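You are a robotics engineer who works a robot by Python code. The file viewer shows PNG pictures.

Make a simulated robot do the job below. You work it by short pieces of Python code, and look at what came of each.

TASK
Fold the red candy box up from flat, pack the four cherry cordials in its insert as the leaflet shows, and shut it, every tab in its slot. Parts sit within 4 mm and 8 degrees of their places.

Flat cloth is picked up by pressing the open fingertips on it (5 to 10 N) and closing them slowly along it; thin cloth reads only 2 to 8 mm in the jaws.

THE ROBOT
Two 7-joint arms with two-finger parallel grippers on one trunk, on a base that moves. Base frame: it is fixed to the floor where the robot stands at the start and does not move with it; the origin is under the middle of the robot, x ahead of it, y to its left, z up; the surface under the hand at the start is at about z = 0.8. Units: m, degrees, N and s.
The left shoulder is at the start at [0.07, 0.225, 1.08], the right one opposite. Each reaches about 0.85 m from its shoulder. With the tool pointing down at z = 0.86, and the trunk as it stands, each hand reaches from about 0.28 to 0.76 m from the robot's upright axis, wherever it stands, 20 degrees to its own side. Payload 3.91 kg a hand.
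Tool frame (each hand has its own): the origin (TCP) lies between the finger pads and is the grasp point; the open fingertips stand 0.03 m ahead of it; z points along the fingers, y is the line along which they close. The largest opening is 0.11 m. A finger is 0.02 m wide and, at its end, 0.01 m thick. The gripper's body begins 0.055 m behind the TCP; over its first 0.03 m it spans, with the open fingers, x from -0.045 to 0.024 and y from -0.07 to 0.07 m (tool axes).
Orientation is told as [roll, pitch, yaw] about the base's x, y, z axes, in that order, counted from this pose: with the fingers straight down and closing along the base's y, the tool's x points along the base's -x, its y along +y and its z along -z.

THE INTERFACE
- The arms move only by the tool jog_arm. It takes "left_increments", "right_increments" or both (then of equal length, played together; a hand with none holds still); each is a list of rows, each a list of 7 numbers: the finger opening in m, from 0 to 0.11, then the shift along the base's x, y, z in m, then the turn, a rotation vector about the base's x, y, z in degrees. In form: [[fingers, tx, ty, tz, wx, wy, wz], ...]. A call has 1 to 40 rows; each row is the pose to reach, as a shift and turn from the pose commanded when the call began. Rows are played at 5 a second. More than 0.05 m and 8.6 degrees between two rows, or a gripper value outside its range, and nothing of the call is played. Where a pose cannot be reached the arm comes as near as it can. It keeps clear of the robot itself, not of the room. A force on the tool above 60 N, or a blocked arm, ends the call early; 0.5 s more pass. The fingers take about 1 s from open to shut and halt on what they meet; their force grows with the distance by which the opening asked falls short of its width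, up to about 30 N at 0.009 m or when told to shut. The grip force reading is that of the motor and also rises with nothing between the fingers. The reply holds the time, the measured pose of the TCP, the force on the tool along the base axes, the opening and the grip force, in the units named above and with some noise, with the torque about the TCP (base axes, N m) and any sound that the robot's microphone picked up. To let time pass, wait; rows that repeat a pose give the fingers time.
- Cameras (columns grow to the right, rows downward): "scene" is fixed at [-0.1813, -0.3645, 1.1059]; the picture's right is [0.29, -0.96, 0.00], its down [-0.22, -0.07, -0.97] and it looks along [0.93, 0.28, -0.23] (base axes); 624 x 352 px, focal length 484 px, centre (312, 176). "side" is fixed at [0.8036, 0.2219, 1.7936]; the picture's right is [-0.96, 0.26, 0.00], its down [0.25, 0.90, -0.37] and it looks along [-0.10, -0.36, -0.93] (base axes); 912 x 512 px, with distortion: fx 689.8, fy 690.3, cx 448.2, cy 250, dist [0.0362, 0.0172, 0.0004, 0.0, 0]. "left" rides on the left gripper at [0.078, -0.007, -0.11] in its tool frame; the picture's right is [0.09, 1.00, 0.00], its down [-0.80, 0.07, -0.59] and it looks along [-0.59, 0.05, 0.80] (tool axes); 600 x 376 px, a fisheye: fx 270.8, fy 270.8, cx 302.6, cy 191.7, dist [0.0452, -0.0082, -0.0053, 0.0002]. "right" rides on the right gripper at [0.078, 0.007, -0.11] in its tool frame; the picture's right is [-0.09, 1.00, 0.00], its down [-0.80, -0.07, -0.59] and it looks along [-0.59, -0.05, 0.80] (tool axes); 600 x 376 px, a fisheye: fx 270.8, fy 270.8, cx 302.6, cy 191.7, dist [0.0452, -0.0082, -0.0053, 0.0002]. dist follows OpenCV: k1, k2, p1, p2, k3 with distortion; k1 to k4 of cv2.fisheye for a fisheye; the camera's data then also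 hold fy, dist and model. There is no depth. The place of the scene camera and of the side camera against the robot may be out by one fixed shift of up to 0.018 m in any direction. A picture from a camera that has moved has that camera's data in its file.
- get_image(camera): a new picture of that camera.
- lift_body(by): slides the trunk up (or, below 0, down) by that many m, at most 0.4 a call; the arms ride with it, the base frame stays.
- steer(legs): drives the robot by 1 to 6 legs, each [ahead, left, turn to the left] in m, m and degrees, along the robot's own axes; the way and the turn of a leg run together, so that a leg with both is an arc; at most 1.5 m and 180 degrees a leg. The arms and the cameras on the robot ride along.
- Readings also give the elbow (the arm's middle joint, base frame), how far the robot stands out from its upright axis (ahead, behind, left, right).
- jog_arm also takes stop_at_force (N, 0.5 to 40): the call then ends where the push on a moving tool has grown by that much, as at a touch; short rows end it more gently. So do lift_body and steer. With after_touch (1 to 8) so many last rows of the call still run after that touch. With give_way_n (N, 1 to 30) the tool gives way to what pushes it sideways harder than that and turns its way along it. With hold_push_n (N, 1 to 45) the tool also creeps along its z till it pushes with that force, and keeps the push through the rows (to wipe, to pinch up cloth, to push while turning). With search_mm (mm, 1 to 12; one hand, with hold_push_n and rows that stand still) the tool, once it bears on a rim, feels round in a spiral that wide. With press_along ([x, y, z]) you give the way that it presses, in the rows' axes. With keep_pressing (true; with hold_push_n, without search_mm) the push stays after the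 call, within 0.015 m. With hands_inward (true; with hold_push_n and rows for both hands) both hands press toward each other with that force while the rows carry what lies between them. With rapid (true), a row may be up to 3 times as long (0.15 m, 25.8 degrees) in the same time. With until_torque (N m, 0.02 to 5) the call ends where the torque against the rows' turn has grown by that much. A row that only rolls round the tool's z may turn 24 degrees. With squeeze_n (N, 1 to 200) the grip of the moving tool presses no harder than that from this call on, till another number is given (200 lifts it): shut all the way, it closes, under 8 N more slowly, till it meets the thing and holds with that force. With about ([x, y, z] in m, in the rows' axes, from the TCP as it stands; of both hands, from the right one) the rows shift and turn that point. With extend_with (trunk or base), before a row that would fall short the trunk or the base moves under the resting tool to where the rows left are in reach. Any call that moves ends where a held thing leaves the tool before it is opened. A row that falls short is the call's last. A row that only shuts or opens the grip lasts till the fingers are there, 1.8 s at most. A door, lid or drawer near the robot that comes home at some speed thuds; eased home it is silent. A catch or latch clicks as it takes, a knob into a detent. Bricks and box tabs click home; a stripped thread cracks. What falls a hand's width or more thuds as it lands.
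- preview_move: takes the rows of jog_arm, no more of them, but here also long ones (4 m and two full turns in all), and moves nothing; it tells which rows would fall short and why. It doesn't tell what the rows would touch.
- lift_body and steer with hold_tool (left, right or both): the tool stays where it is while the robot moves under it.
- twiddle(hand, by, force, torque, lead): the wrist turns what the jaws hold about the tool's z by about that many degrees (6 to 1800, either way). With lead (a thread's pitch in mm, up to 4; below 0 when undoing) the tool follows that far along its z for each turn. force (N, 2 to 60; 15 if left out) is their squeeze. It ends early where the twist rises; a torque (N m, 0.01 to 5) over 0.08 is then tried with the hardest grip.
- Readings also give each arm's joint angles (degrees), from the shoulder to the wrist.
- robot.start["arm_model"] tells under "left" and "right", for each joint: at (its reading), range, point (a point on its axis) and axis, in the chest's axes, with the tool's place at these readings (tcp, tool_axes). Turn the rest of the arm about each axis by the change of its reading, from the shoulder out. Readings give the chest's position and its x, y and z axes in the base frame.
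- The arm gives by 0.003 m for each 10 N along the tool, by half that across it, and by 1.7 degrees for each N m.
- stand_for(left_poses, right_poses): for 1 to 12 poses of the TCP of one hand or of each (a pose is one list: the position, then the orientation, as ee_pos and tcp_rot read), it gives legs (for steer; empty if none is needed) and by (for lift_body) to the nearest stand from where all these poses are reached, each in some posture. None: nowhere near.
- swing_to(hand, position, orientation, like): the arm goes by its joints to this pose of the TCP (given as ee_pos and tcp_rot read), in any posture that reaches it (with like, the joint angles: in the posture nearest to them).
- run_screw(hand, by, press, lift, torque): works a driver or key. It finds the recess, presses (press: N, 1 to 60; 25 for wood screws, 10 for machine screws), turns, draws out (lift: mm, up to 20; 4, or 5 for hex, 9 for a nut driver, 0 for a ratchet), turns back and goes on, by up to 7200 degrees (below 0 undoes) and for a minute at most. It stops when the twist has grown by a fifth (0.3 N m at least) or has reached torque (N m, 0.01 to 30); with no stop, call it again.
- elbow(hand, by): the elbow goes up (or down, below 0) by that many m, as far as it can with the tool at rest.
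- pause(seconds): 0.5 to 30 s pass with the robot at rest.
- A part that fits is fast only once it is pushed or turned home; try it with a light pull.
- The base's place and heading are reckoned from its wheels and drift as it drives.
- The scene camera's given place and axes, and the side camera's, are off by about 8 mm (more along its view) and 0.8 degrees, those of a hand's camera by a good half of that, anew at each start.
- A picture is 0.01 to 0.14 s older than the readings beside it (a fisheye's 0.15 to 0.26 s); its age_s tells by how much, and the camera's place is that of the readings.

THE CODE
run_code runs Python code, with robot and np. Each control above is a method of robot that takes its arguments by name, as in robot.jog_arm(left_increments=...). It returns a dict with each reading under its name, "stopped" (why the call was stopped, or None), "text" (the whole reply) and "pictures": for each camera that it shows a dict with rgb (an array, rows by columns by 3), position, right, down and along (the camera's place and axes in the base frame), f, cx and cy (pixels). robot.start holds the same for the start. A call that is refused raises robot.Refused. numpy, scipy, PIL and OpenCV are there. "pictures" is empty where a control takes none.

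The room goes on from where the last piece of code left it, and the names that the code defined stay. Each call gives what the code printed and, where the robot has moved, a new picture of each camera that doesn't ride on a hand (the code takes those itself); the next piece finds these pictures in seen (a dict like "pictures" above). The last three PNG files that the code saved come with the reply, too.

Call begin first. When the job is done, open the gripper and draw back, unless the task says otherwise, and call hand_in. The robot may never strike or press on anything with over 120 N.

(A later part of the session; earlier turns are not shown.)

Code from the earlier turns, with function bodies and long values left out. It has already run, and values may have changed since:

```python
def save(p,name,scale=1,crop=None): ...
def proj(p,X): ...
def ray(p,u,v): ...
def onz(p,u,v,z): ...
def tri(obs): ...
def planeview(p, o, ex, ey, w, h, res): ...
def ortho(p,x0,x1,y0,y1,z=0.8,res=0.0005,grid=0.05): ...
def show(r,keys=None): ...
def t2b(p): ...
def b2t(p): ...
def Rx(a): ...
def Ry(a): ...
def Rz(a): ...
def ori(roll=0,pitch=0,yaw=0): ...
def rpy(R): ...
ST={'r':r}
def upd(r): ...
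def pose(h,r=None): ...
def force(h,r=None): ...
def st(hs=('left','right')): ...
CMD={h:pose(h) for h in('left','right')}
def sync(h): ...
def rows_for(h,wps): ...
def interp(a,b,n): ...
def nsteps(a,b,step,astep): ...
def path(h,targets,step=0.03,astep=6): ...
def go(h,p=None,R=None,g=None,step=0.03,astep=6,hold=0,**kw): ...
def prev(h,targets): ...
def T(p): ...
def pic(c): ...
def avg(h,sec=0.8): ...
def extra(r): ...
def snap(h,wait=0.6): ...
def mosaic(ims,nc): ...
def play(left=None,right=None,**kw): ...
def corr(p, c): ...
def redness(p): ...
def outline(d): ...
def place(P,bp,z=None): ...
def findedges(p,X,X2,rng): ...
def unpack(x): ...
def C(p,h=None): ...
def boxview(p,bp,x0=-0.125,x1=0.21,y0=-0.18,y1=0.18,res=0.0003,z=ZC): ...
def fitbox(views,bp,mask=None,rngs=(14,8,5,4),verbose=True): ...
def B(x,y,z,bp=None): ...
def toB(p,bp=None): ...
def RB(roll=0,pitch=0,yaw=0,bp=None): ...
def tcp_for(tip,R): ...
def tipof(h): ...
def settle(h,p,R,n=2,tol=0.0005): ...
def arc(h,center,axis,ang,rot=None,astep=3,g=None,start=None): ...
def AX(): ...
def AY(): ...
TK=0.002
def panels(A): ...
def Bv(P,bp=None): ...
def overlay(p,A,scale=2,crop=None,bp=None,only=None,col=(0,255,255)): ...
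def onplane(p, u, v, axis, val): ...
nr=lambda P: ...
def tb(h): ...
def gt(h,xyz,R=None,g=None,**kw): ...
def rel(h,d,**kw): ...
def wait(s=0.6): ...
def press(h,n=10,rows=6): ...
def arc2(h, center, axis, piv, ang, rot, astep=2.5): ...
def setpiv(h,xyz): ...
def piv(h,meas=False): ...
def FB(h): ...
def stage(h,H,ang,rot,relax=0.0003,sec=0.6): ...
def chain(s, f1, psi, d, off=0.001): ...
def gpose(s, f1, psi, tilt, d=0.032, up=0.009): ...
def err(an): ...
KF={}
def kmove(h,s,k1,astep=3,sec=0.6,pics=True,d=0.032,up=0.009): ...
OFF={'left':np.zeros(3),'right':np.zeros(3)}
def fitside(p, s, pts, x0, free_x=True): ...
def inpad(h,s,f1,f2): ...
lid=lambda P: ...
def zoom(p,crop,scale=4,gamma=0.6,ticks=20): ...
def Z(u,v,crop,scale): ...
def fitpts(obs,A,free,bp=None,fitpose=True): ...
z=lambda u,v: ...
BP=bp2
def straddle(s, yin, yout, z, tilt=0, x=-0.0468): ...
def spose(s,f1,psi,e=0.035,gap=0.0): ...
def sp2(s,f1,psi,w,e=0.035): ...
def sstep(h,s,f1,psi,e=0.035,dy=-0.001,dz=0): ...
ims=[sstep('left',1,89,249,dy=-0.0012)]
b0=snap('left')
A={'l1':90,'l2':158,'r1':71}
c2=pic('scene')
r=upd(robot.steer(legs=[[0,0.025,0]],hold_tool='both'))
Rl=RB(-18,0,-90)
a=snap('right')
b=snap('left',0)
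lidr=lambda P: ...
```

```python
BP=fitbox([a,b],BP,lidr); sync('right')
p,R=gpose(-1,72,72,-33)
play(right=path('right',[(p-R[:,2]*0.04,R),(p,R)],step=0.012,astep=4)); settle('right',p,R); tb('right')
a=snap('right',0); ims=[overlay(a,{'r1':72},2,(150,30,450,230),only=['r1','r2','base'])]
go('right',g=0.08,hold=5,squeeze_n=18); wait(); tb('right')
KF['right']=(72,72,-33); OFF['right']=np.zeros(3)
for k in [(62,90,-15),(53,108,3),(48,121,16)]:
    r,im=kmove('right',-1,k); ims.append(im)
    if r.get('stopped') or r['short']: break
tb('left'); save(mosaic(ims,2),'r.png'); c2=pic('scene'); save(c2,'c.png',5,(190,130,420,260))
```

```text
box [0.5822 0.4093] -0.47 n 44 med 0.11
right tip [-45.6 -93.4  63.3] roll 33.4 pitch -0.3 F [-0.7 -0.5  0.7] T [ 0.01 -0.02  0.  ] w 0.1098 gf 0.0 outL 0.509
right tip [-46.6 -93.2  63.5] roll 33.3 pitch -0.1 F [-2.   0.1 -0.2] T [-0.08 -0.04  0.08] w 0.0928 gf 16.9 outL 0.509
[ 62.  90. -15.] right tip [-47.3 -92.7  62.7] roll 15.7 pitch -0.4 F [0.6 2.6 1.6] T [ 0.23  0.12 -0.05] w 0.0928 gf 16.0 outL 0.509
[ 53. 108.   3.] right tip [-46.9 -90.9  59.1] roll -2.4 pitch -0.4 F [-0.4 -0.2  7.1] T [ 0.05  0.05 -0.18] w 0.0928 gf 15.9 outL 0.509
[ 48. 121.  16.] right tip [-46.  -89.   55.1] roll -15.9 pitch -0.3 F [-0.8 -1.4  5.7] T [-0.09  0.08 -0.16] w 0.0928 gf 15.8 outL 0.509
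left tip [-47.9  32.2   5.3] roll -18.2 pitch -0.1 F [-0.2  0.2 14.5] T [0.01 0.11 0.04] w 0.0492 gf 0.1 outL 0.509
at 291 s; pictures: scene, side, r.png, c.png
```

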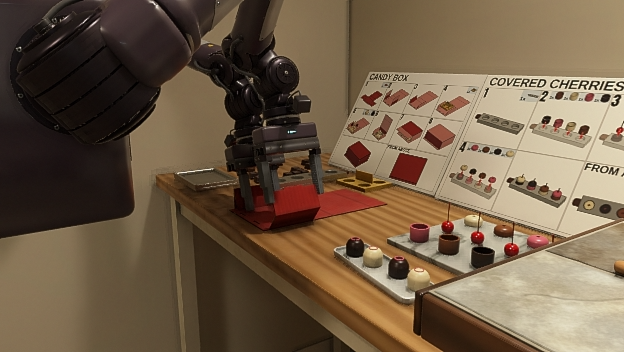

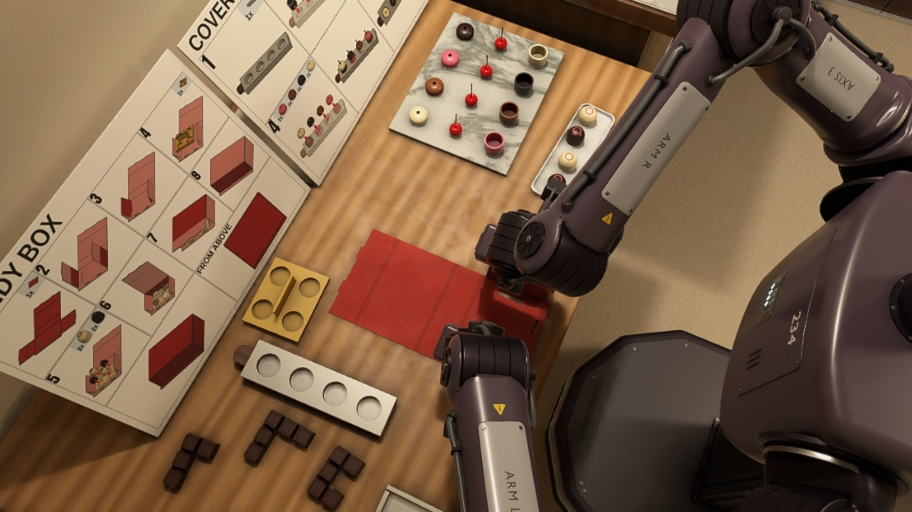

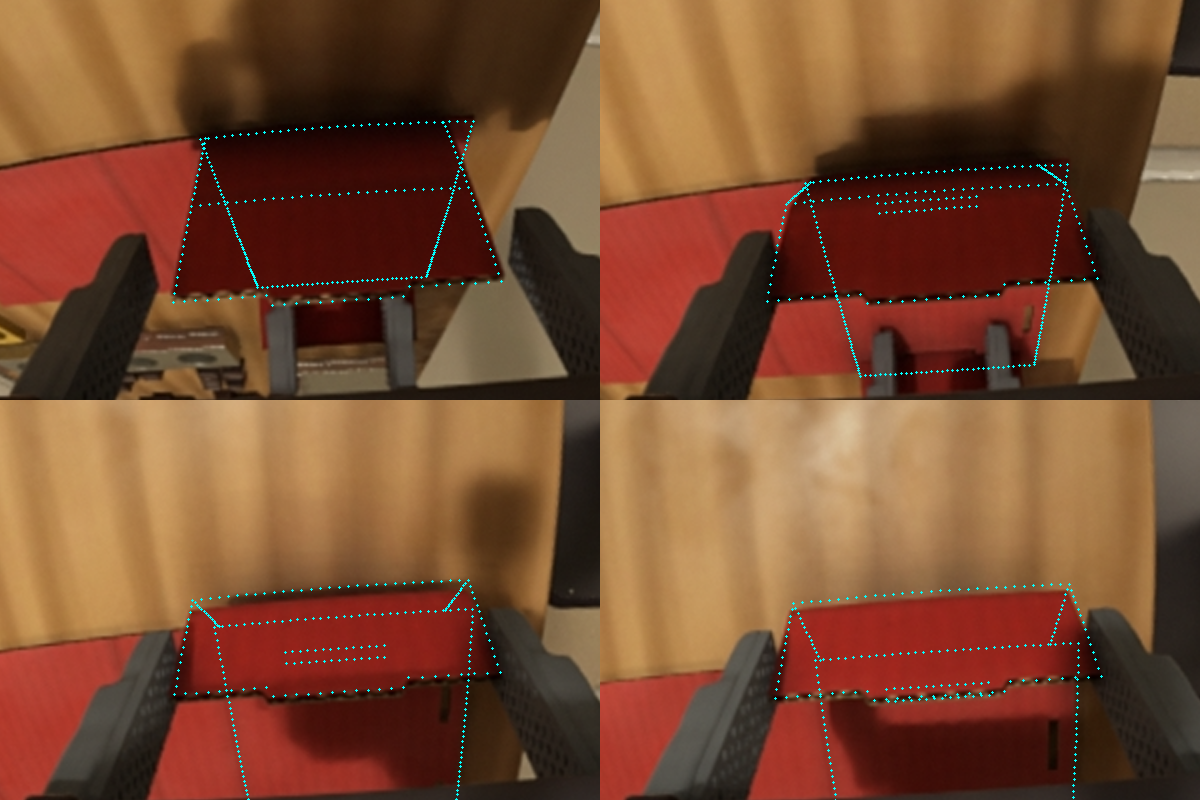

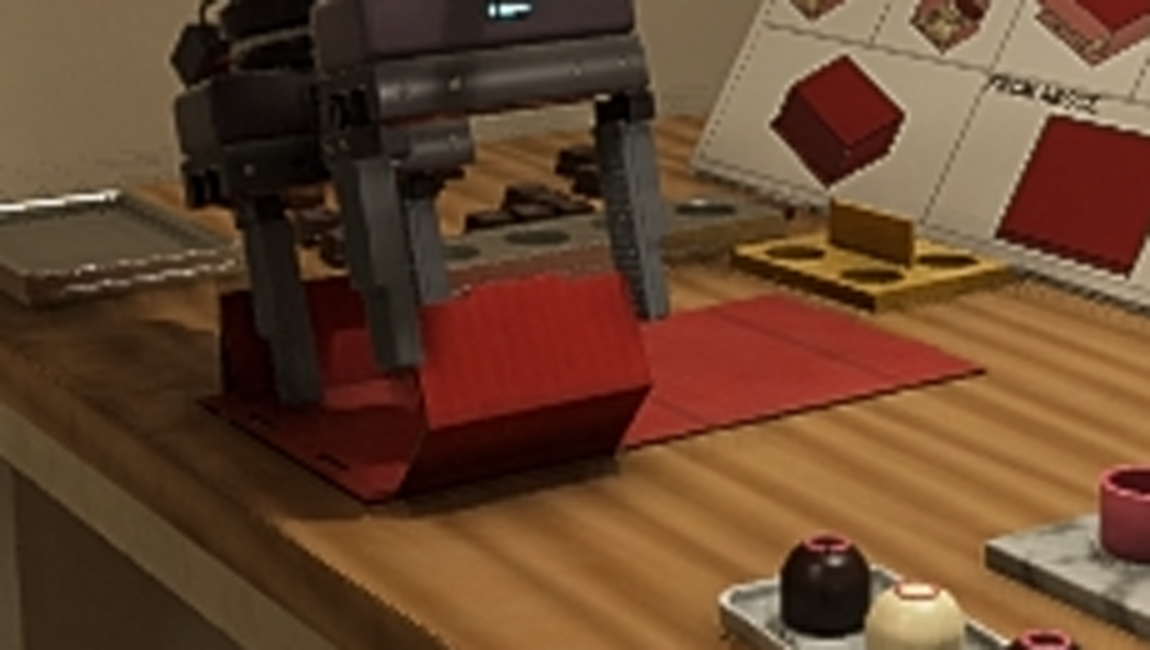

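```python
ims=[]
for k in [(49,141,14),(52,161,11),(55,181,8),(58,200,6)]:
    r,im=kmove('right',-1,k); ims.append(im)
    if r.get('stopped') or r['short']: break
tb('left'); save(mosaic(ims,2),'r.png'); c2=pic('scene'); save(c2,'c.png',5,(190,130,420,260))
```

```text
[ 49. 141.  14.] right tip [-47.4 -82.2  49.8] roll -14.6 pitch -0.2 F [-0.9 -2.8  8.4] T [-0.28  0.09 -0.03] w 0.0928 gf 16.3 outL 0.509
[ 52. 161.  11.] right tip [-47.5 -73.3  40.3] roll -11.5 pitch -0.5 F [-0.3 -2.7  7. ] T [-0.26  0.12  0.07] w 0.0928 gf 16.6 outL 0.509
[ 55. 181.   8.] right tip [-47.5 -69.6  29.8] roll -8.4 pitch -0.4 F [-1.  -2.3  6.8] T [-0.2   0.1  -0.13] w 0.0928 gf 16.3 outL 0.509
[ 58. 200.   6.] right tip [-47.  -67.9  20.8] roll -6.6 pitch -0.6 F [ 1.1 -2.9  5.5] T [-0.23 -0.07  0.13] w 0.0928 gf 16.2 outL 0.509
left tip [-47.8  32.2   5.3] roll -18.2 pitch -0.1 F [-1.4  1.7 15.2] T [0.04 0.1  0.  ] w 0.0492 gf 0.0 outL 0.509
at 301 s; pictures: scene, side, r.png, c.png
```

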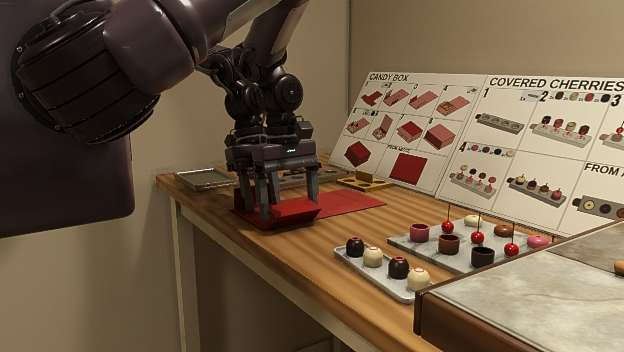

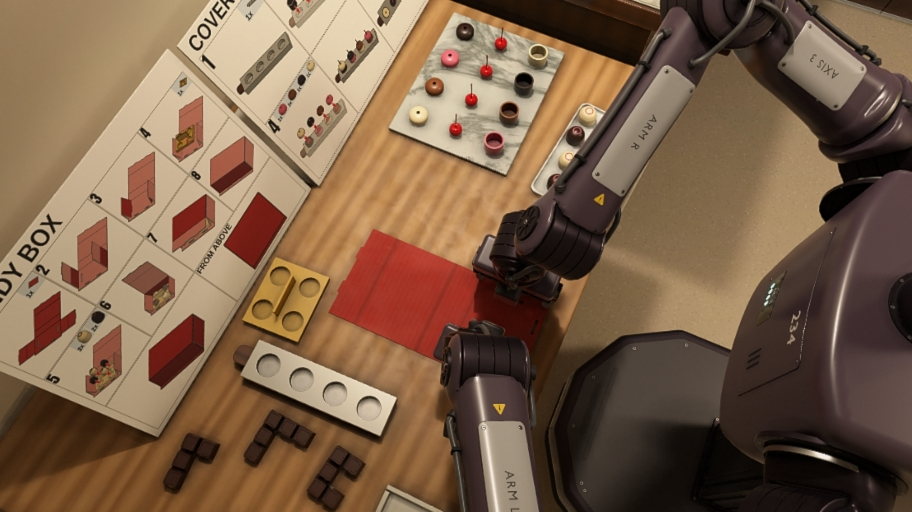

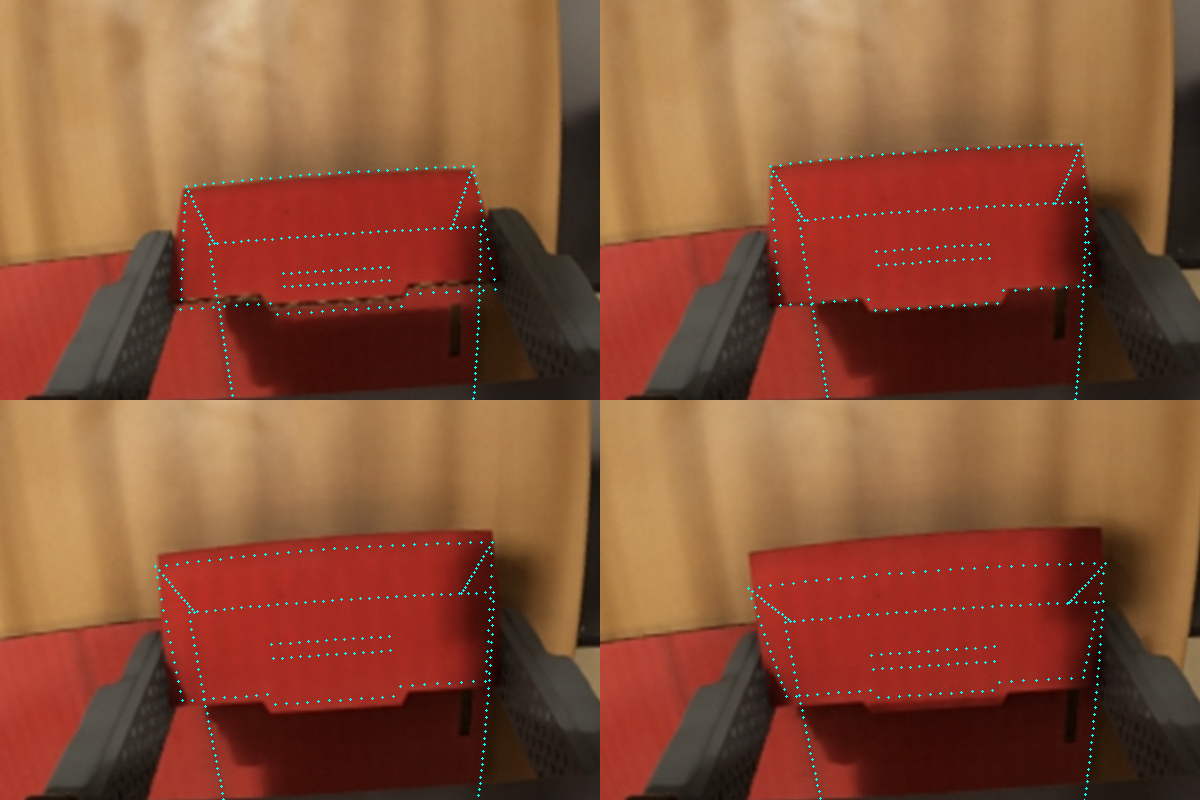

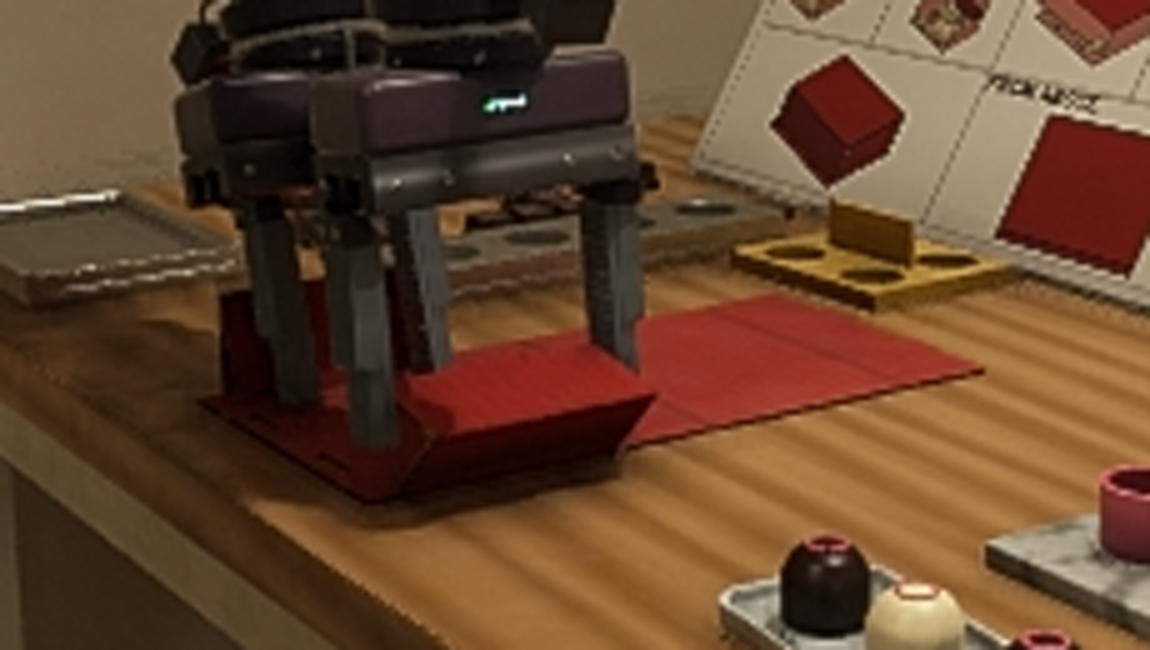

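```python
a=snap('right',0)
zz=lambda u,v:((u-600)/2+150,(v-400)/2+30)
v=fitside(a,-1,[(0,*zz(750,553)),(7,*zz(1101,527)),(1,*zz(775,705)),(6,*zz(1096,688))],[47,125])
inpad('right',-1,v[0],v[1])
p,R=pose('right'); dd=0.036; l=R.T@(B(*chain(-1,v[0],v[0]+v[1],dd))-p); uu=0.03-l[2]; print(l,uu)
sync('right'); KF['right']=(v[0],v[0]+v[1],6); OFF['right']=CMD['right'][0]-gpose(-1,*KF['right'],d=dd,up=uu)[0]; print(OFF['right']); OFF['right'][2]-=0.0015
ims=[]
for k in [(52,184,6),(58,197,6),(60,170,0)]:
    assert toB(gpose(-1,*k,d=dd,up=uu)[0]+OFF['right'])[2]>0.0335
    r,im=kmove('right',-1,k,d=dd,up=uu); ims.append(im)
    if r.get('stopped') or r['short']: break
go('right',g=0.11,hold=5); a=snap('right',1.0); tb('right')
ims.append(overlay(a,{'r1':60,'r2':100},2,(150,30,450,230),only=['r1','r2','base','rslot']))
save(mosaic(ims,2),'r.png'); c2=pic('scene'); save(c2,'c.png',5,(190,130,420,260))
```

```text
fit [ 45.2 125.5  -0.5] res [ 0.1  1.2 -0.4  1.7 -1.4 -0.5  1.7 -2.4 -0.1]
d 0 box [ -46.8 -104.3   32.8] pad x 37.5 above tip 7.7
d 0.0425 box [-46.8 -62.3  39.7] pad x -3.4 above tip 19.4
[ 0.00285227 -0.00035957  0.01240301] 0.017596986998397866
[-0.00044051  0.00296842 -0.0003465 ]
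[ 52. 184.   6.] right tip [-46.7 -63.1  14.1] roll -5.6 pitch -0.2 F [-1.9 -2.8  7.3] T [-0.22 -0.08 -0.01] w 0.0928 gf 16.5 outL 0.509
[ 58. 197.   6.] right tip [-47.4 -62.7   9. ] roll -5.7 pitch -0.0 F [-3.2 -1.8  6.5] T [-0.21 -0.01 -0.06] w 0.0928 gf 16.0 outL 0.509
[ 60. 170.   0.] right tip [-48.3 -56.2  23.5] roll 1.5 pitch -0.1 F [ 1.8  3.4 -3.4] T [ 0.21 -0.06 -0.06] w 0.0928 gf 16.1 outL 0.51
right tip [-48.5 -56.5  23.6] roll 1.6 pitch -0.1 F [-0.7  0.5 -0.3] T [0.04 0.   0.  ] w 0.1098 gf 0.0 outL 0.51
at 311 s; pictures: scene, side, r.png, c.png
```

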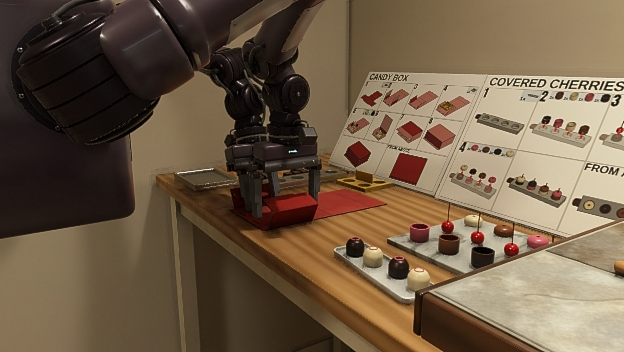

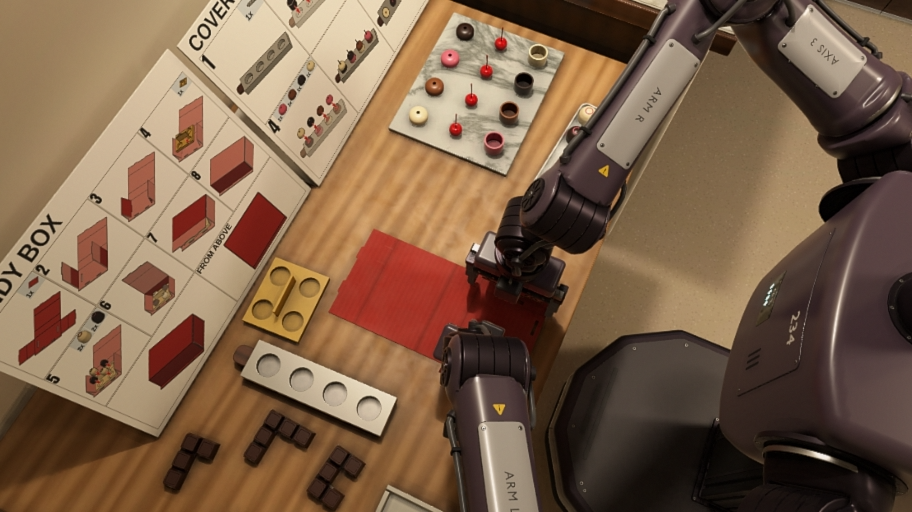

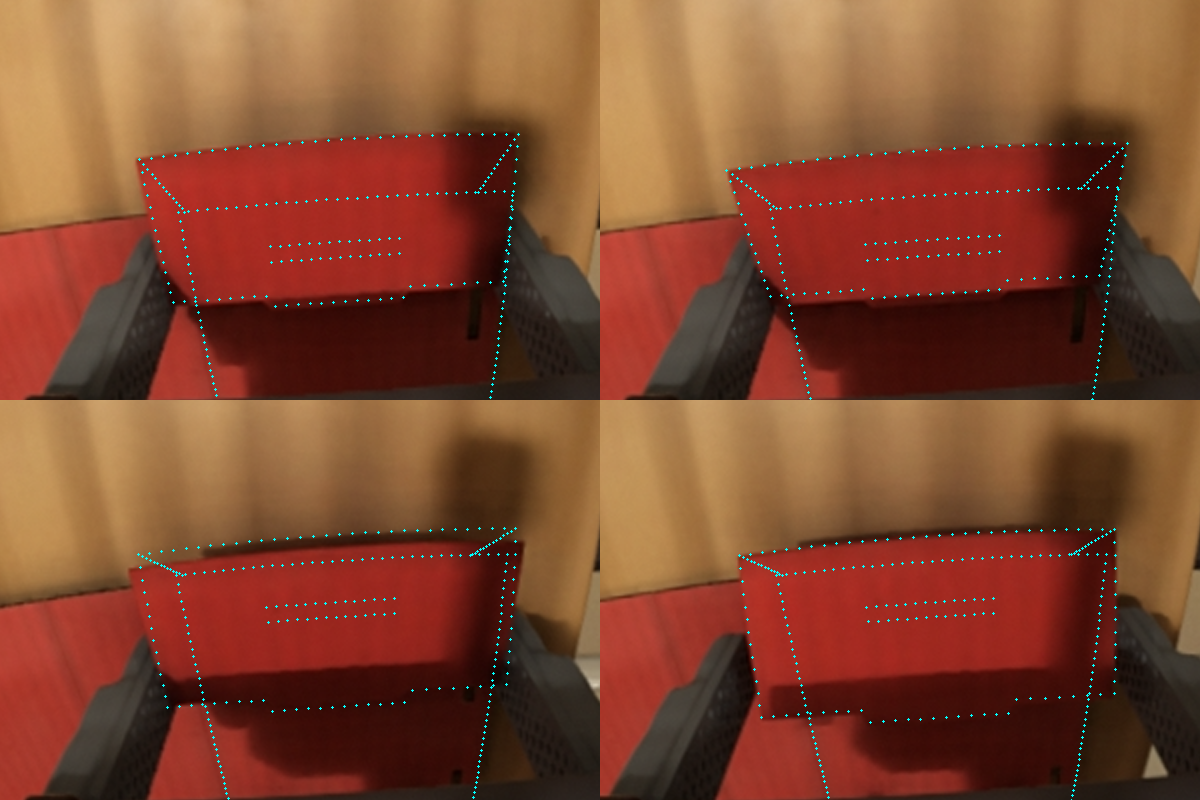

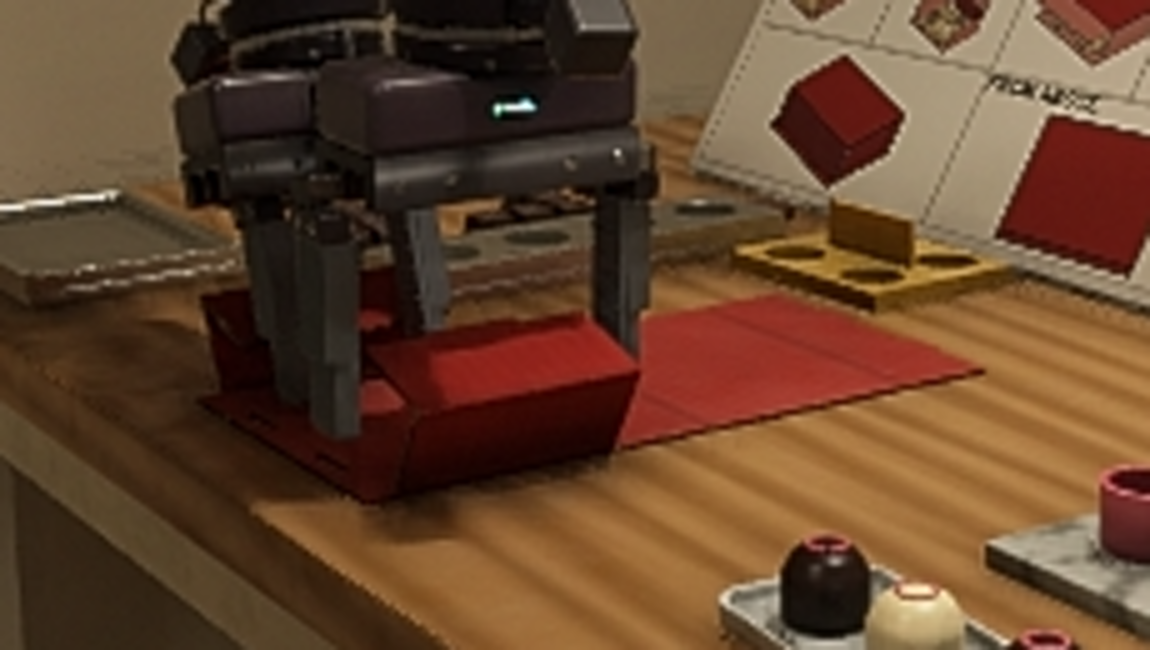

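```python
b=snap('left',0); tb('left')
sync('right'); gt('right',(-0.0468,-0.075,0.085),RB(5,0,90),step=0.015); a=snap('right')
save(np.vstack([zoom(b,(100,20,500,230),3,0.5),zoom(a,(100,20,500,240),3,0.6)]),'r.png'); c2=pic('scene'); save(zoom(c2,(220,160,340,240),9),'c.png')
```

```text
left tip [-47.6  33.2   5.6] roll -18.2 pitch -0.1 F [-1.7  0.3 15.9] T [ 0.03  0.13 -0.03] w 0.0495 gf 0.0 outL 0.51
at 313 s; pictures: scene, side, r.png, c.png
```

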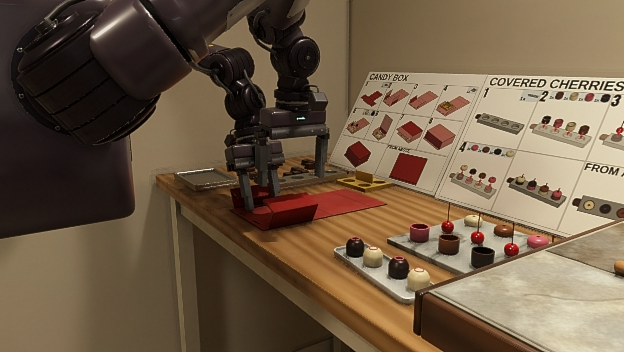

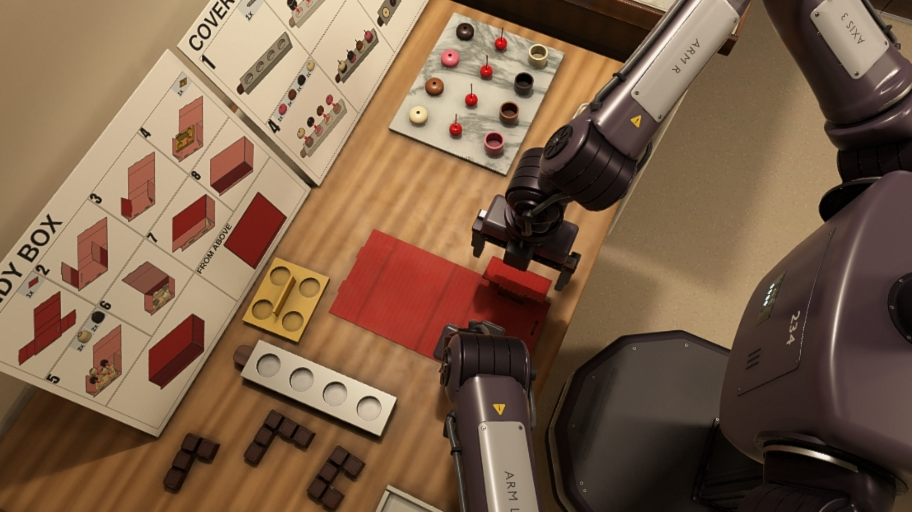

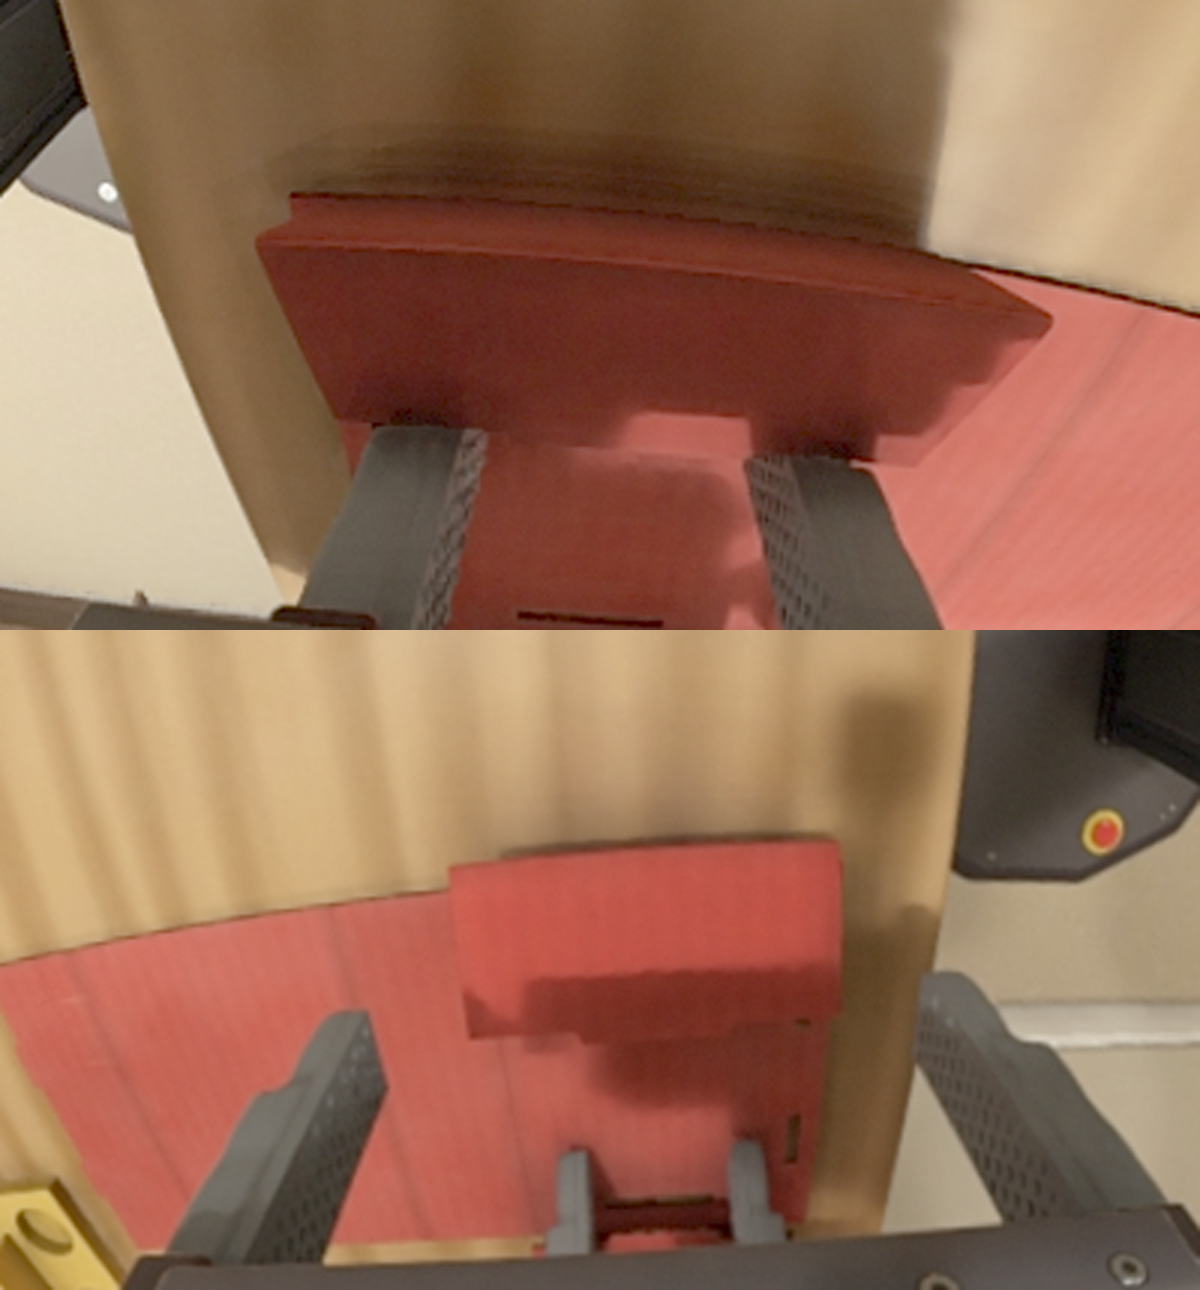

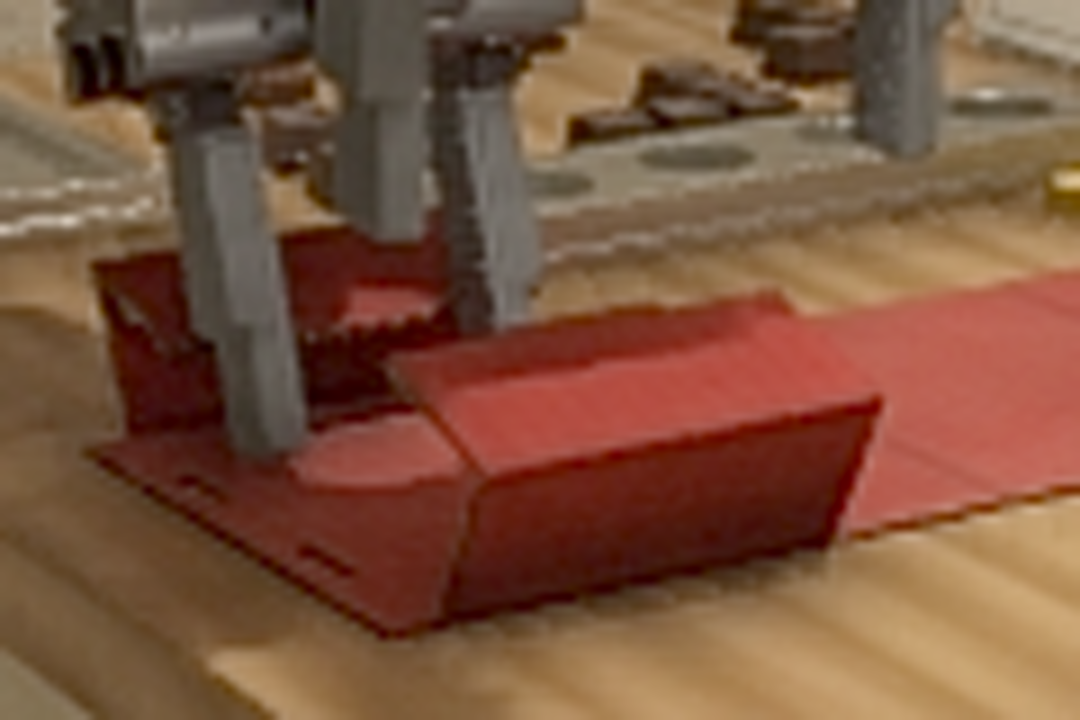

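```python
def wallpush(s,f1,r=0.033,tilt=-12):
    # leading tip edge of the fingers on the wall's outer face
    a1=np.radians(f1); P=np.array([-0.0468,s*(0.0745+r*np.cos(a1)+0.002*np.sin(a1)),TK+r*np.sin(a1)-0.002*np.cos(a1)])
    R=RB(s*tilt,0,-90*s); return B(*P)+R[:,0]*0.01-R[:,2]*0.03,R
p,R=wallpush(-1,60); out=np.array([0,-0.016,0])
go('right',p+out+[0,0,0.05],R,0.05,step=0.015,hold=3); go('right',p+out,R,step=0.015); tb('right'); ims=[]
for seg in([60,70,80,90],[100,110],[117,124],[129]):
    r=play(right=path('right',[wallpush(-1,f) for f in seg],step=0.002)); a=snap('right'); print(seg[-1],end=' '); tb('right')
    ims.append(zoom(pic('scene'),(225,170,335,240),5))
    if r.get('stopped') or r['short'] or np.linalg.norm(force('right'))>9: break
tb('left'); save(mosaic(ims,2),'c.png'); save(overlay(a,{'r1':seg[-1],'r2':100},2,(100,0,500,240)),'r.png')
```

```text
right tip [ -46.6 -119.5   28.2] roll 11.3 pitch 0.6 F [-0.3  0.3  0.5] T [ 0.01 -0.01 -0.01] w 0.0499 gf 0.1 outL 0.509
90 right tip [-44.8 -87.7  32.8] roll 11.2 pitch 0.5 F [ 0.7 -2.8  0.9] T [-0.02  0.02 -0.02] w 0.0499 gf 0.0 outL 0.509
110 right tip [-45.3 -76.8  32.4] roll 11.2 pitch 0.5 F [-0.3 -2.   1.7] T [-0.06 -0.04 -0.05] w 0.0499 gf 0.0 outL 0.509
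124 right tip [-44.2 -69.1  28.7] roll 11.2 pitch 0.4 F [-0.1 -2.7  1.7] T [-0.07 -0.05 -0.06] w 0.0499 gf 0.2 outL 0.509
129 right tip [-45.5 -65.6  26.5] roll 11.2 pitch 0.4 F [ 0.6 -2.8  1.1] T [-0.03 -0.07 -0.1 ] w 0.05 gf 0.7 outL 0.509
left tip [-47.4  33.2   5.6] roll -18.1 pitch -0.1 F [-1.1  1.  15.6] T [0.04 0.12 0.01] w 0.0495 gf 0.1 outL 0.509
at 326 s; pictures: scene, side, c.png, r.png
```

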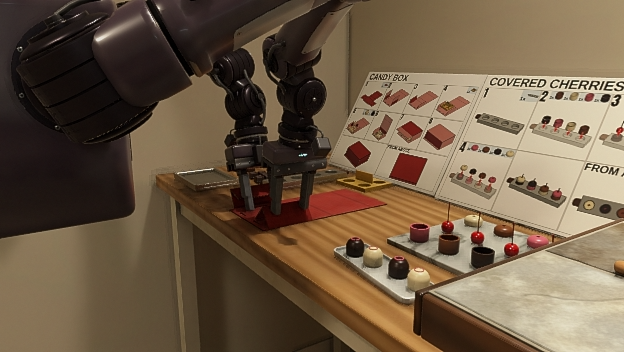

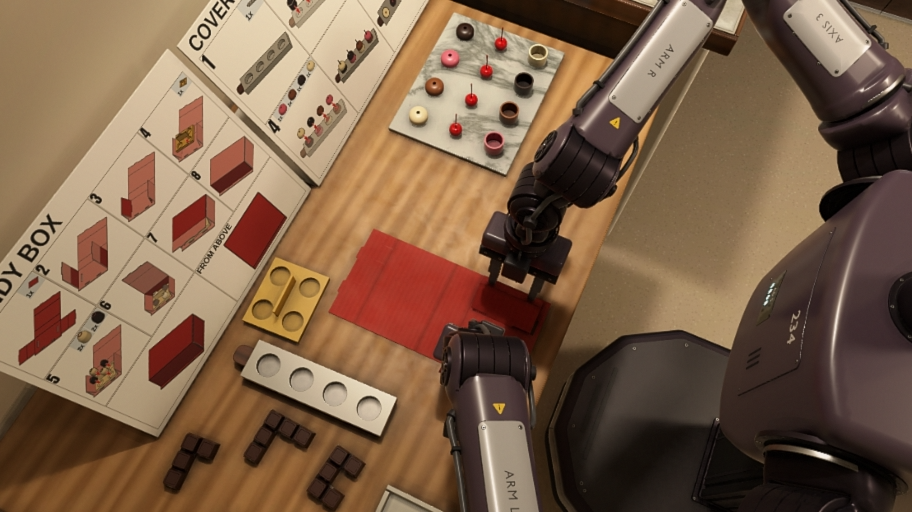

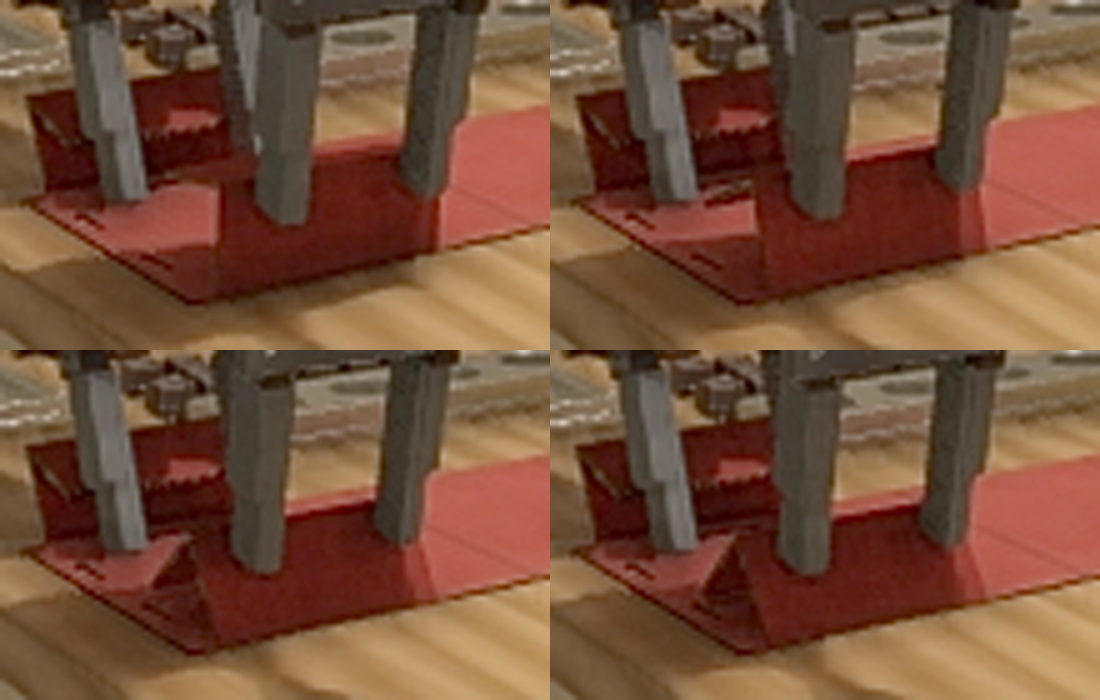

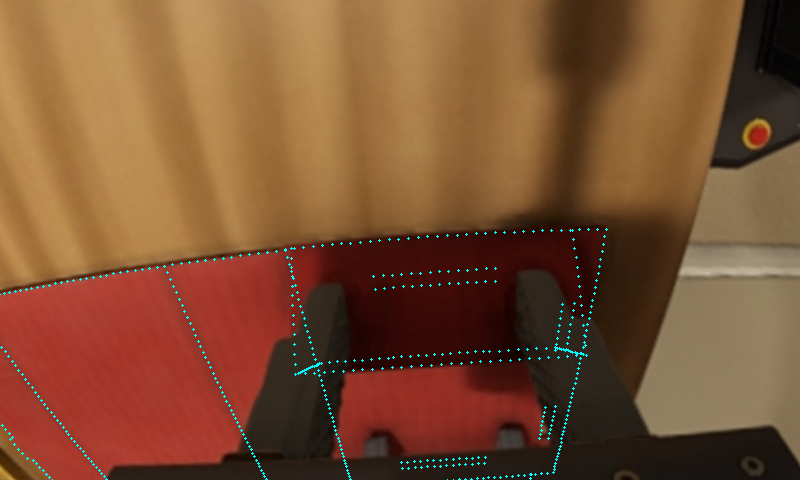

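```python
wait(4); tb('right')
play(right=path('right',[wallpush(-1,f) for f in(120,110,100,90,80,70)],step=0.003))
rel('right',(0,-0.01,0.0),step=0.005); gt('right',(-0.0468,-0.11,0.08),step=0.02)
Rr=RB(0,0,180)
play(right=path('right',[(None,RB(0,0,135)),(tcp_for(B(-0.0468,-0.085,0.07),Rr),Rr,0.06)]))
a=snap('right'); tb('right')
cr=(60,0,380,230); save(zoom(a,cr,4),'z.png'); save(zoom(pic('scene'),(220,160,340,240),8),'c.png')
```

```text
right tip [-45.5 -65.4  26.4] roll 11.2 pitch 0.4 F [ 1.5 -2.2  0.8] T [-0.06 -0.07 -0.06] w 0.05 gf 0.3 outL 0.509
right tip [-44.7 -84.2  69.9] roll -0.4 pitch -0.7 F [ 1.1  1.2 -0.1] T [ 0.02 -0.01  0.  ] w 0.0597 gf 0.0 outL 0.509
at 339 s; pictures: scene, side, z.png, c.png
```

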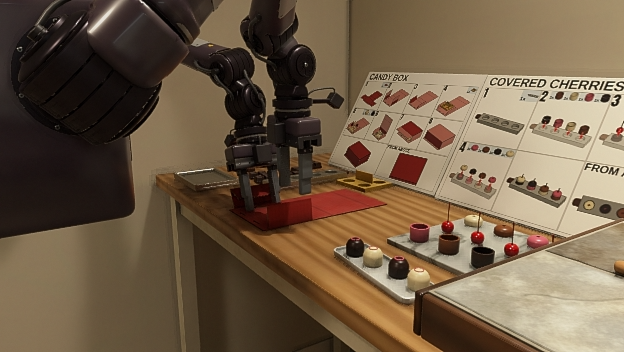

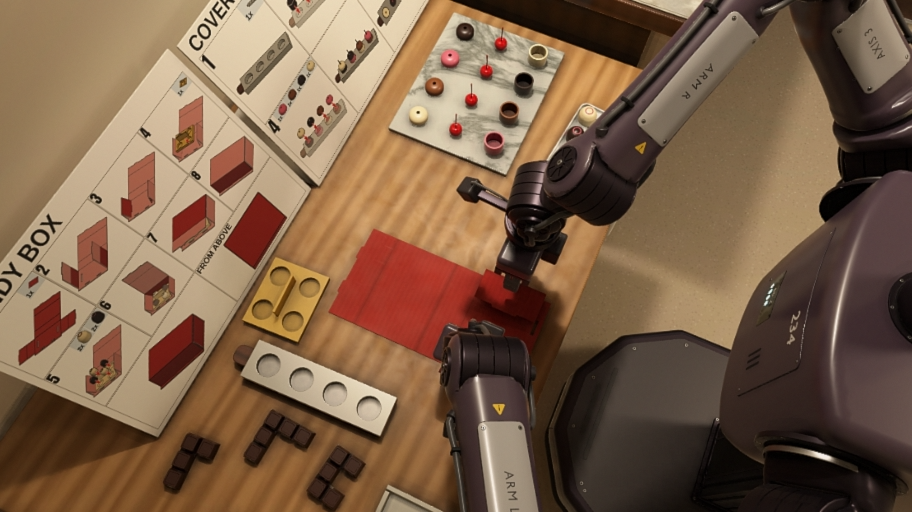

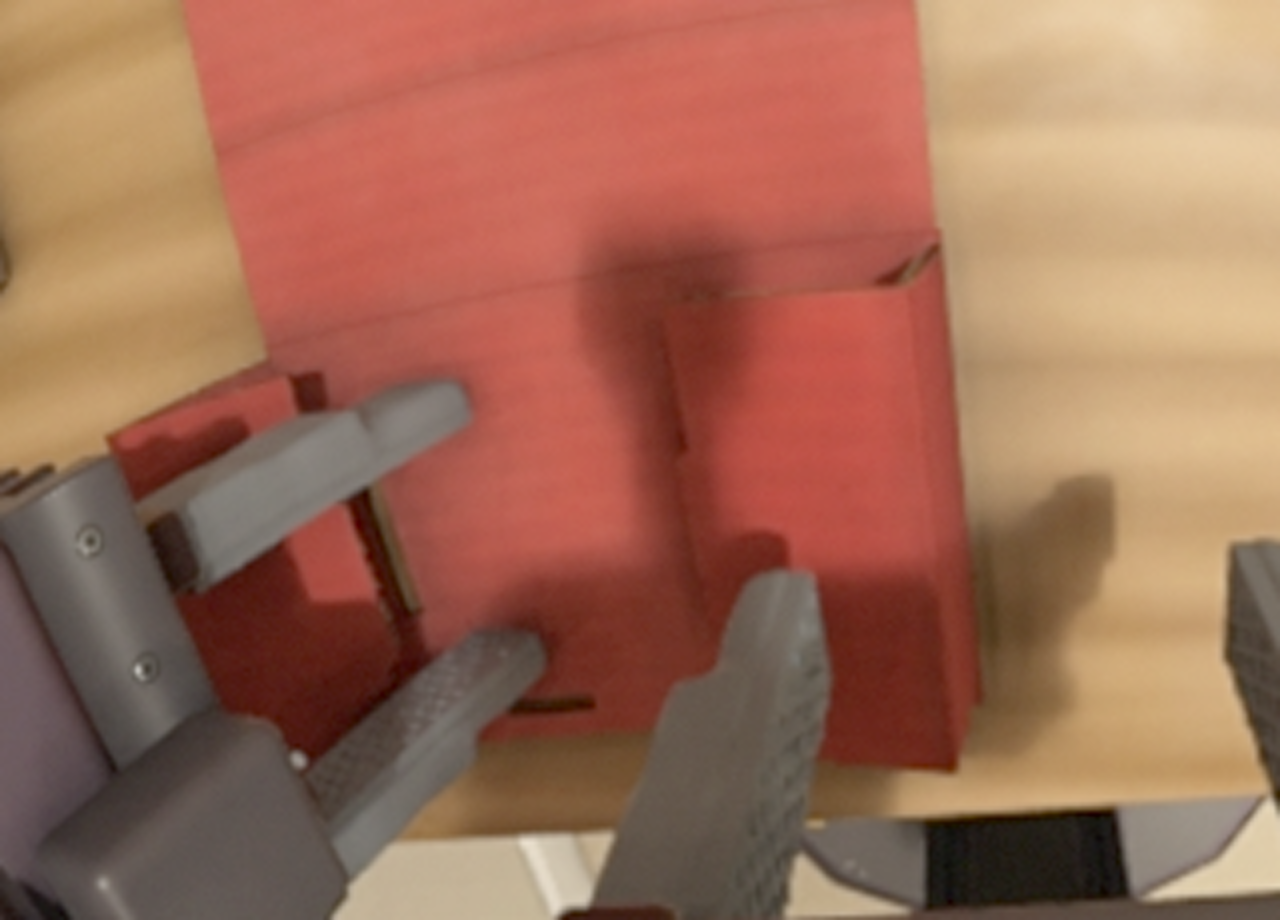

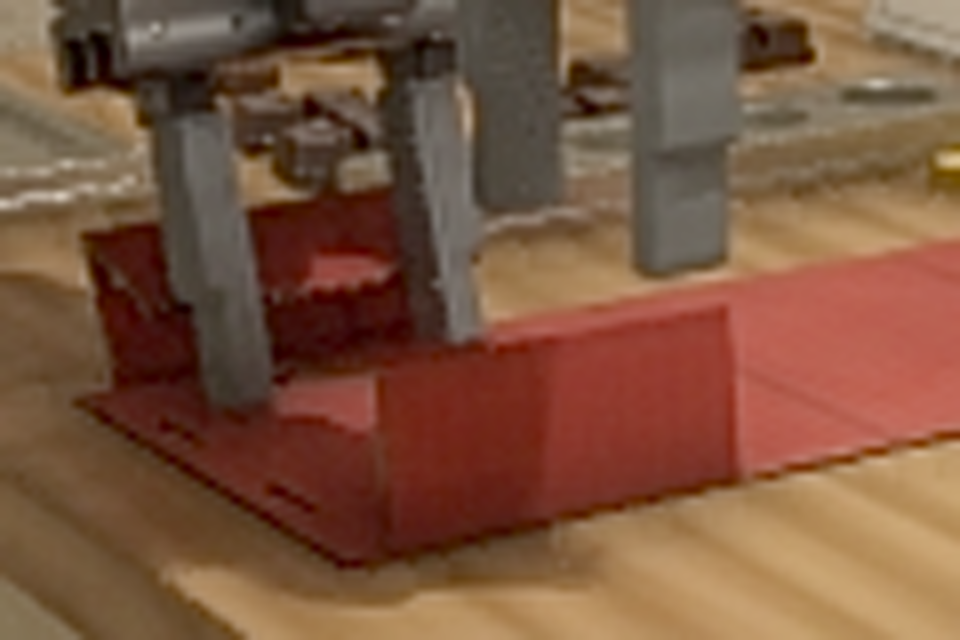

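```python
z=lambda u,v:Z(u,v,cr,4)
bp2,A=fitpts([(a,'base',1,z(938,230)),(a,'base',2,z(270,348)),(a,'b',1,z(219,156)),(a,'base',0,z(979,700)),(a,'lfslot',0,z(592,698)),(a,'lslot',3,z(423,612)),
   (a,'r2',0,z(905,288)),(a,'r2',1,z(660,300)),(a,'r2',7,z(952,770)),(a,'l2',0,z(110,437)),(a,'l2',1,z(288,376))],{'l1':68,'l2':125,'r1':95,'r2':100},['r1','r2','l1','l2'])
BP=bp2
for d in(0,0.03,0.035,0.0425): print(d,np.round(chain(-1,A['r1'],A['r1']+A['r2'],d,0.002)*1000,1))
save(overlay(a,A,3,(60,0,380,230)),'r.png')
```

```text
dpose [-0.9 -0.  -0.2] {'l1': 66.9, 'l2': 125.6, 'r1': 96.6, 'r2': 96.7} res [ 0.2  0.5 -1.2  0.3 -0.9 -0.3  0.3  0.9  0.1 -1.5  0.9  0.3 -0.6 -0.6
  0.4  0.9  0.4  0.  -0.  -0.7 -0.  -0. ]
0 [-46.8 -69.2  45.7]
0.03 [-46.8 -40.   38.8]
0.035 [-46.8 -35.1  37.6]
0.0425 [-46.8 -27.8  35.9]
at 339 s; pictures: r.png
```

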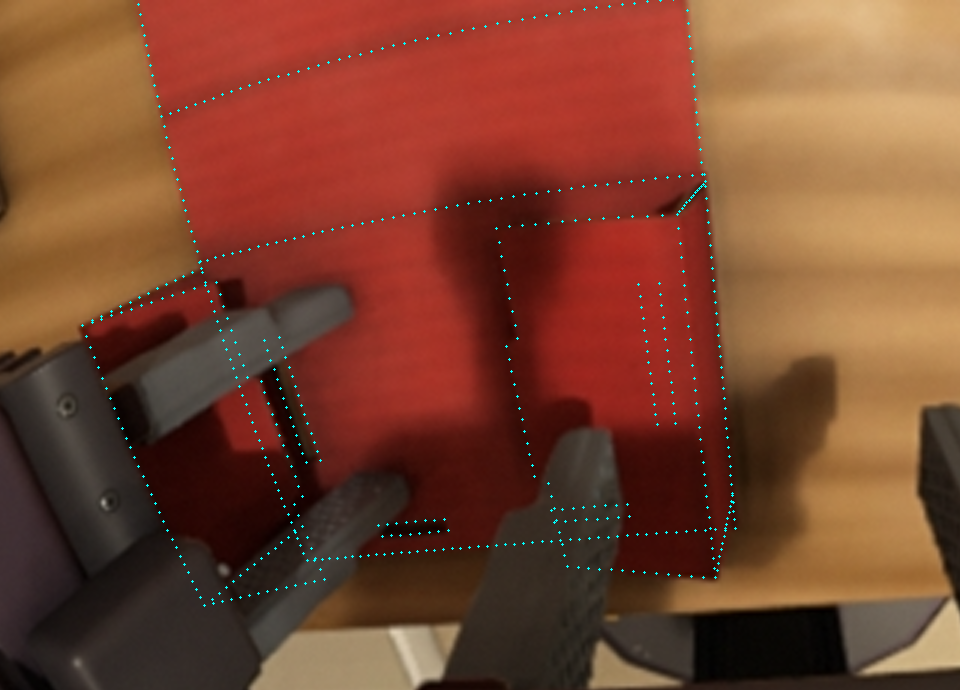

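```python
sync('right'); w0=0.048
p,R,w=straddle(-1,0.036,0.036+w0,0.05); r=go('right',p,R,w0,step=0.008,hold=4); settle('right',p,R); tb('right')
ims=[]
for seg in([(96.6,193),(93,200),(90,207)],[(87,214),(85,221),(84,228)]):
    r=play(right=path('right',[sp2(-1,a_,b_,w0) for a_,b_ in seg],step=0.002)); a=snap('right'); tb('right')
    ims.append(overlay(a,{'r1':seg[-1][0],'r2':seg[-1][1]-seg[-1][0]},3,(200,40,400,240),only=['r1','r2','base','rslot']))
    if r.get('stopped') or r['short']: break
save(mosaic(ims,2),'r.png')
```

```text
right tip [-46.4 -61.3  49.1] roll -0.4 pitch -0.2 F [ 0.3 -0.5  0. ] T [ 0.02 -0.04  0.02] w 0.0481 gf 0.1 outL 0.51
right tip [-46.  -68.3  30.4] roll -0.4 pitch -0.2 F [-0.5  0.4  0.8] T [0.04 0.05 0.02] w 0.0476 gf 0.3 outL 0.51
right tip [-45.7 -78.4  18.3] roll -0.3 pitch 0.0 F [0.1 1.6 0.5] T [0.09 0.02 0.07] w 0.0482 gf 1.1 outL 0.51
at 350 s; pictures: scene, side, r.png
```

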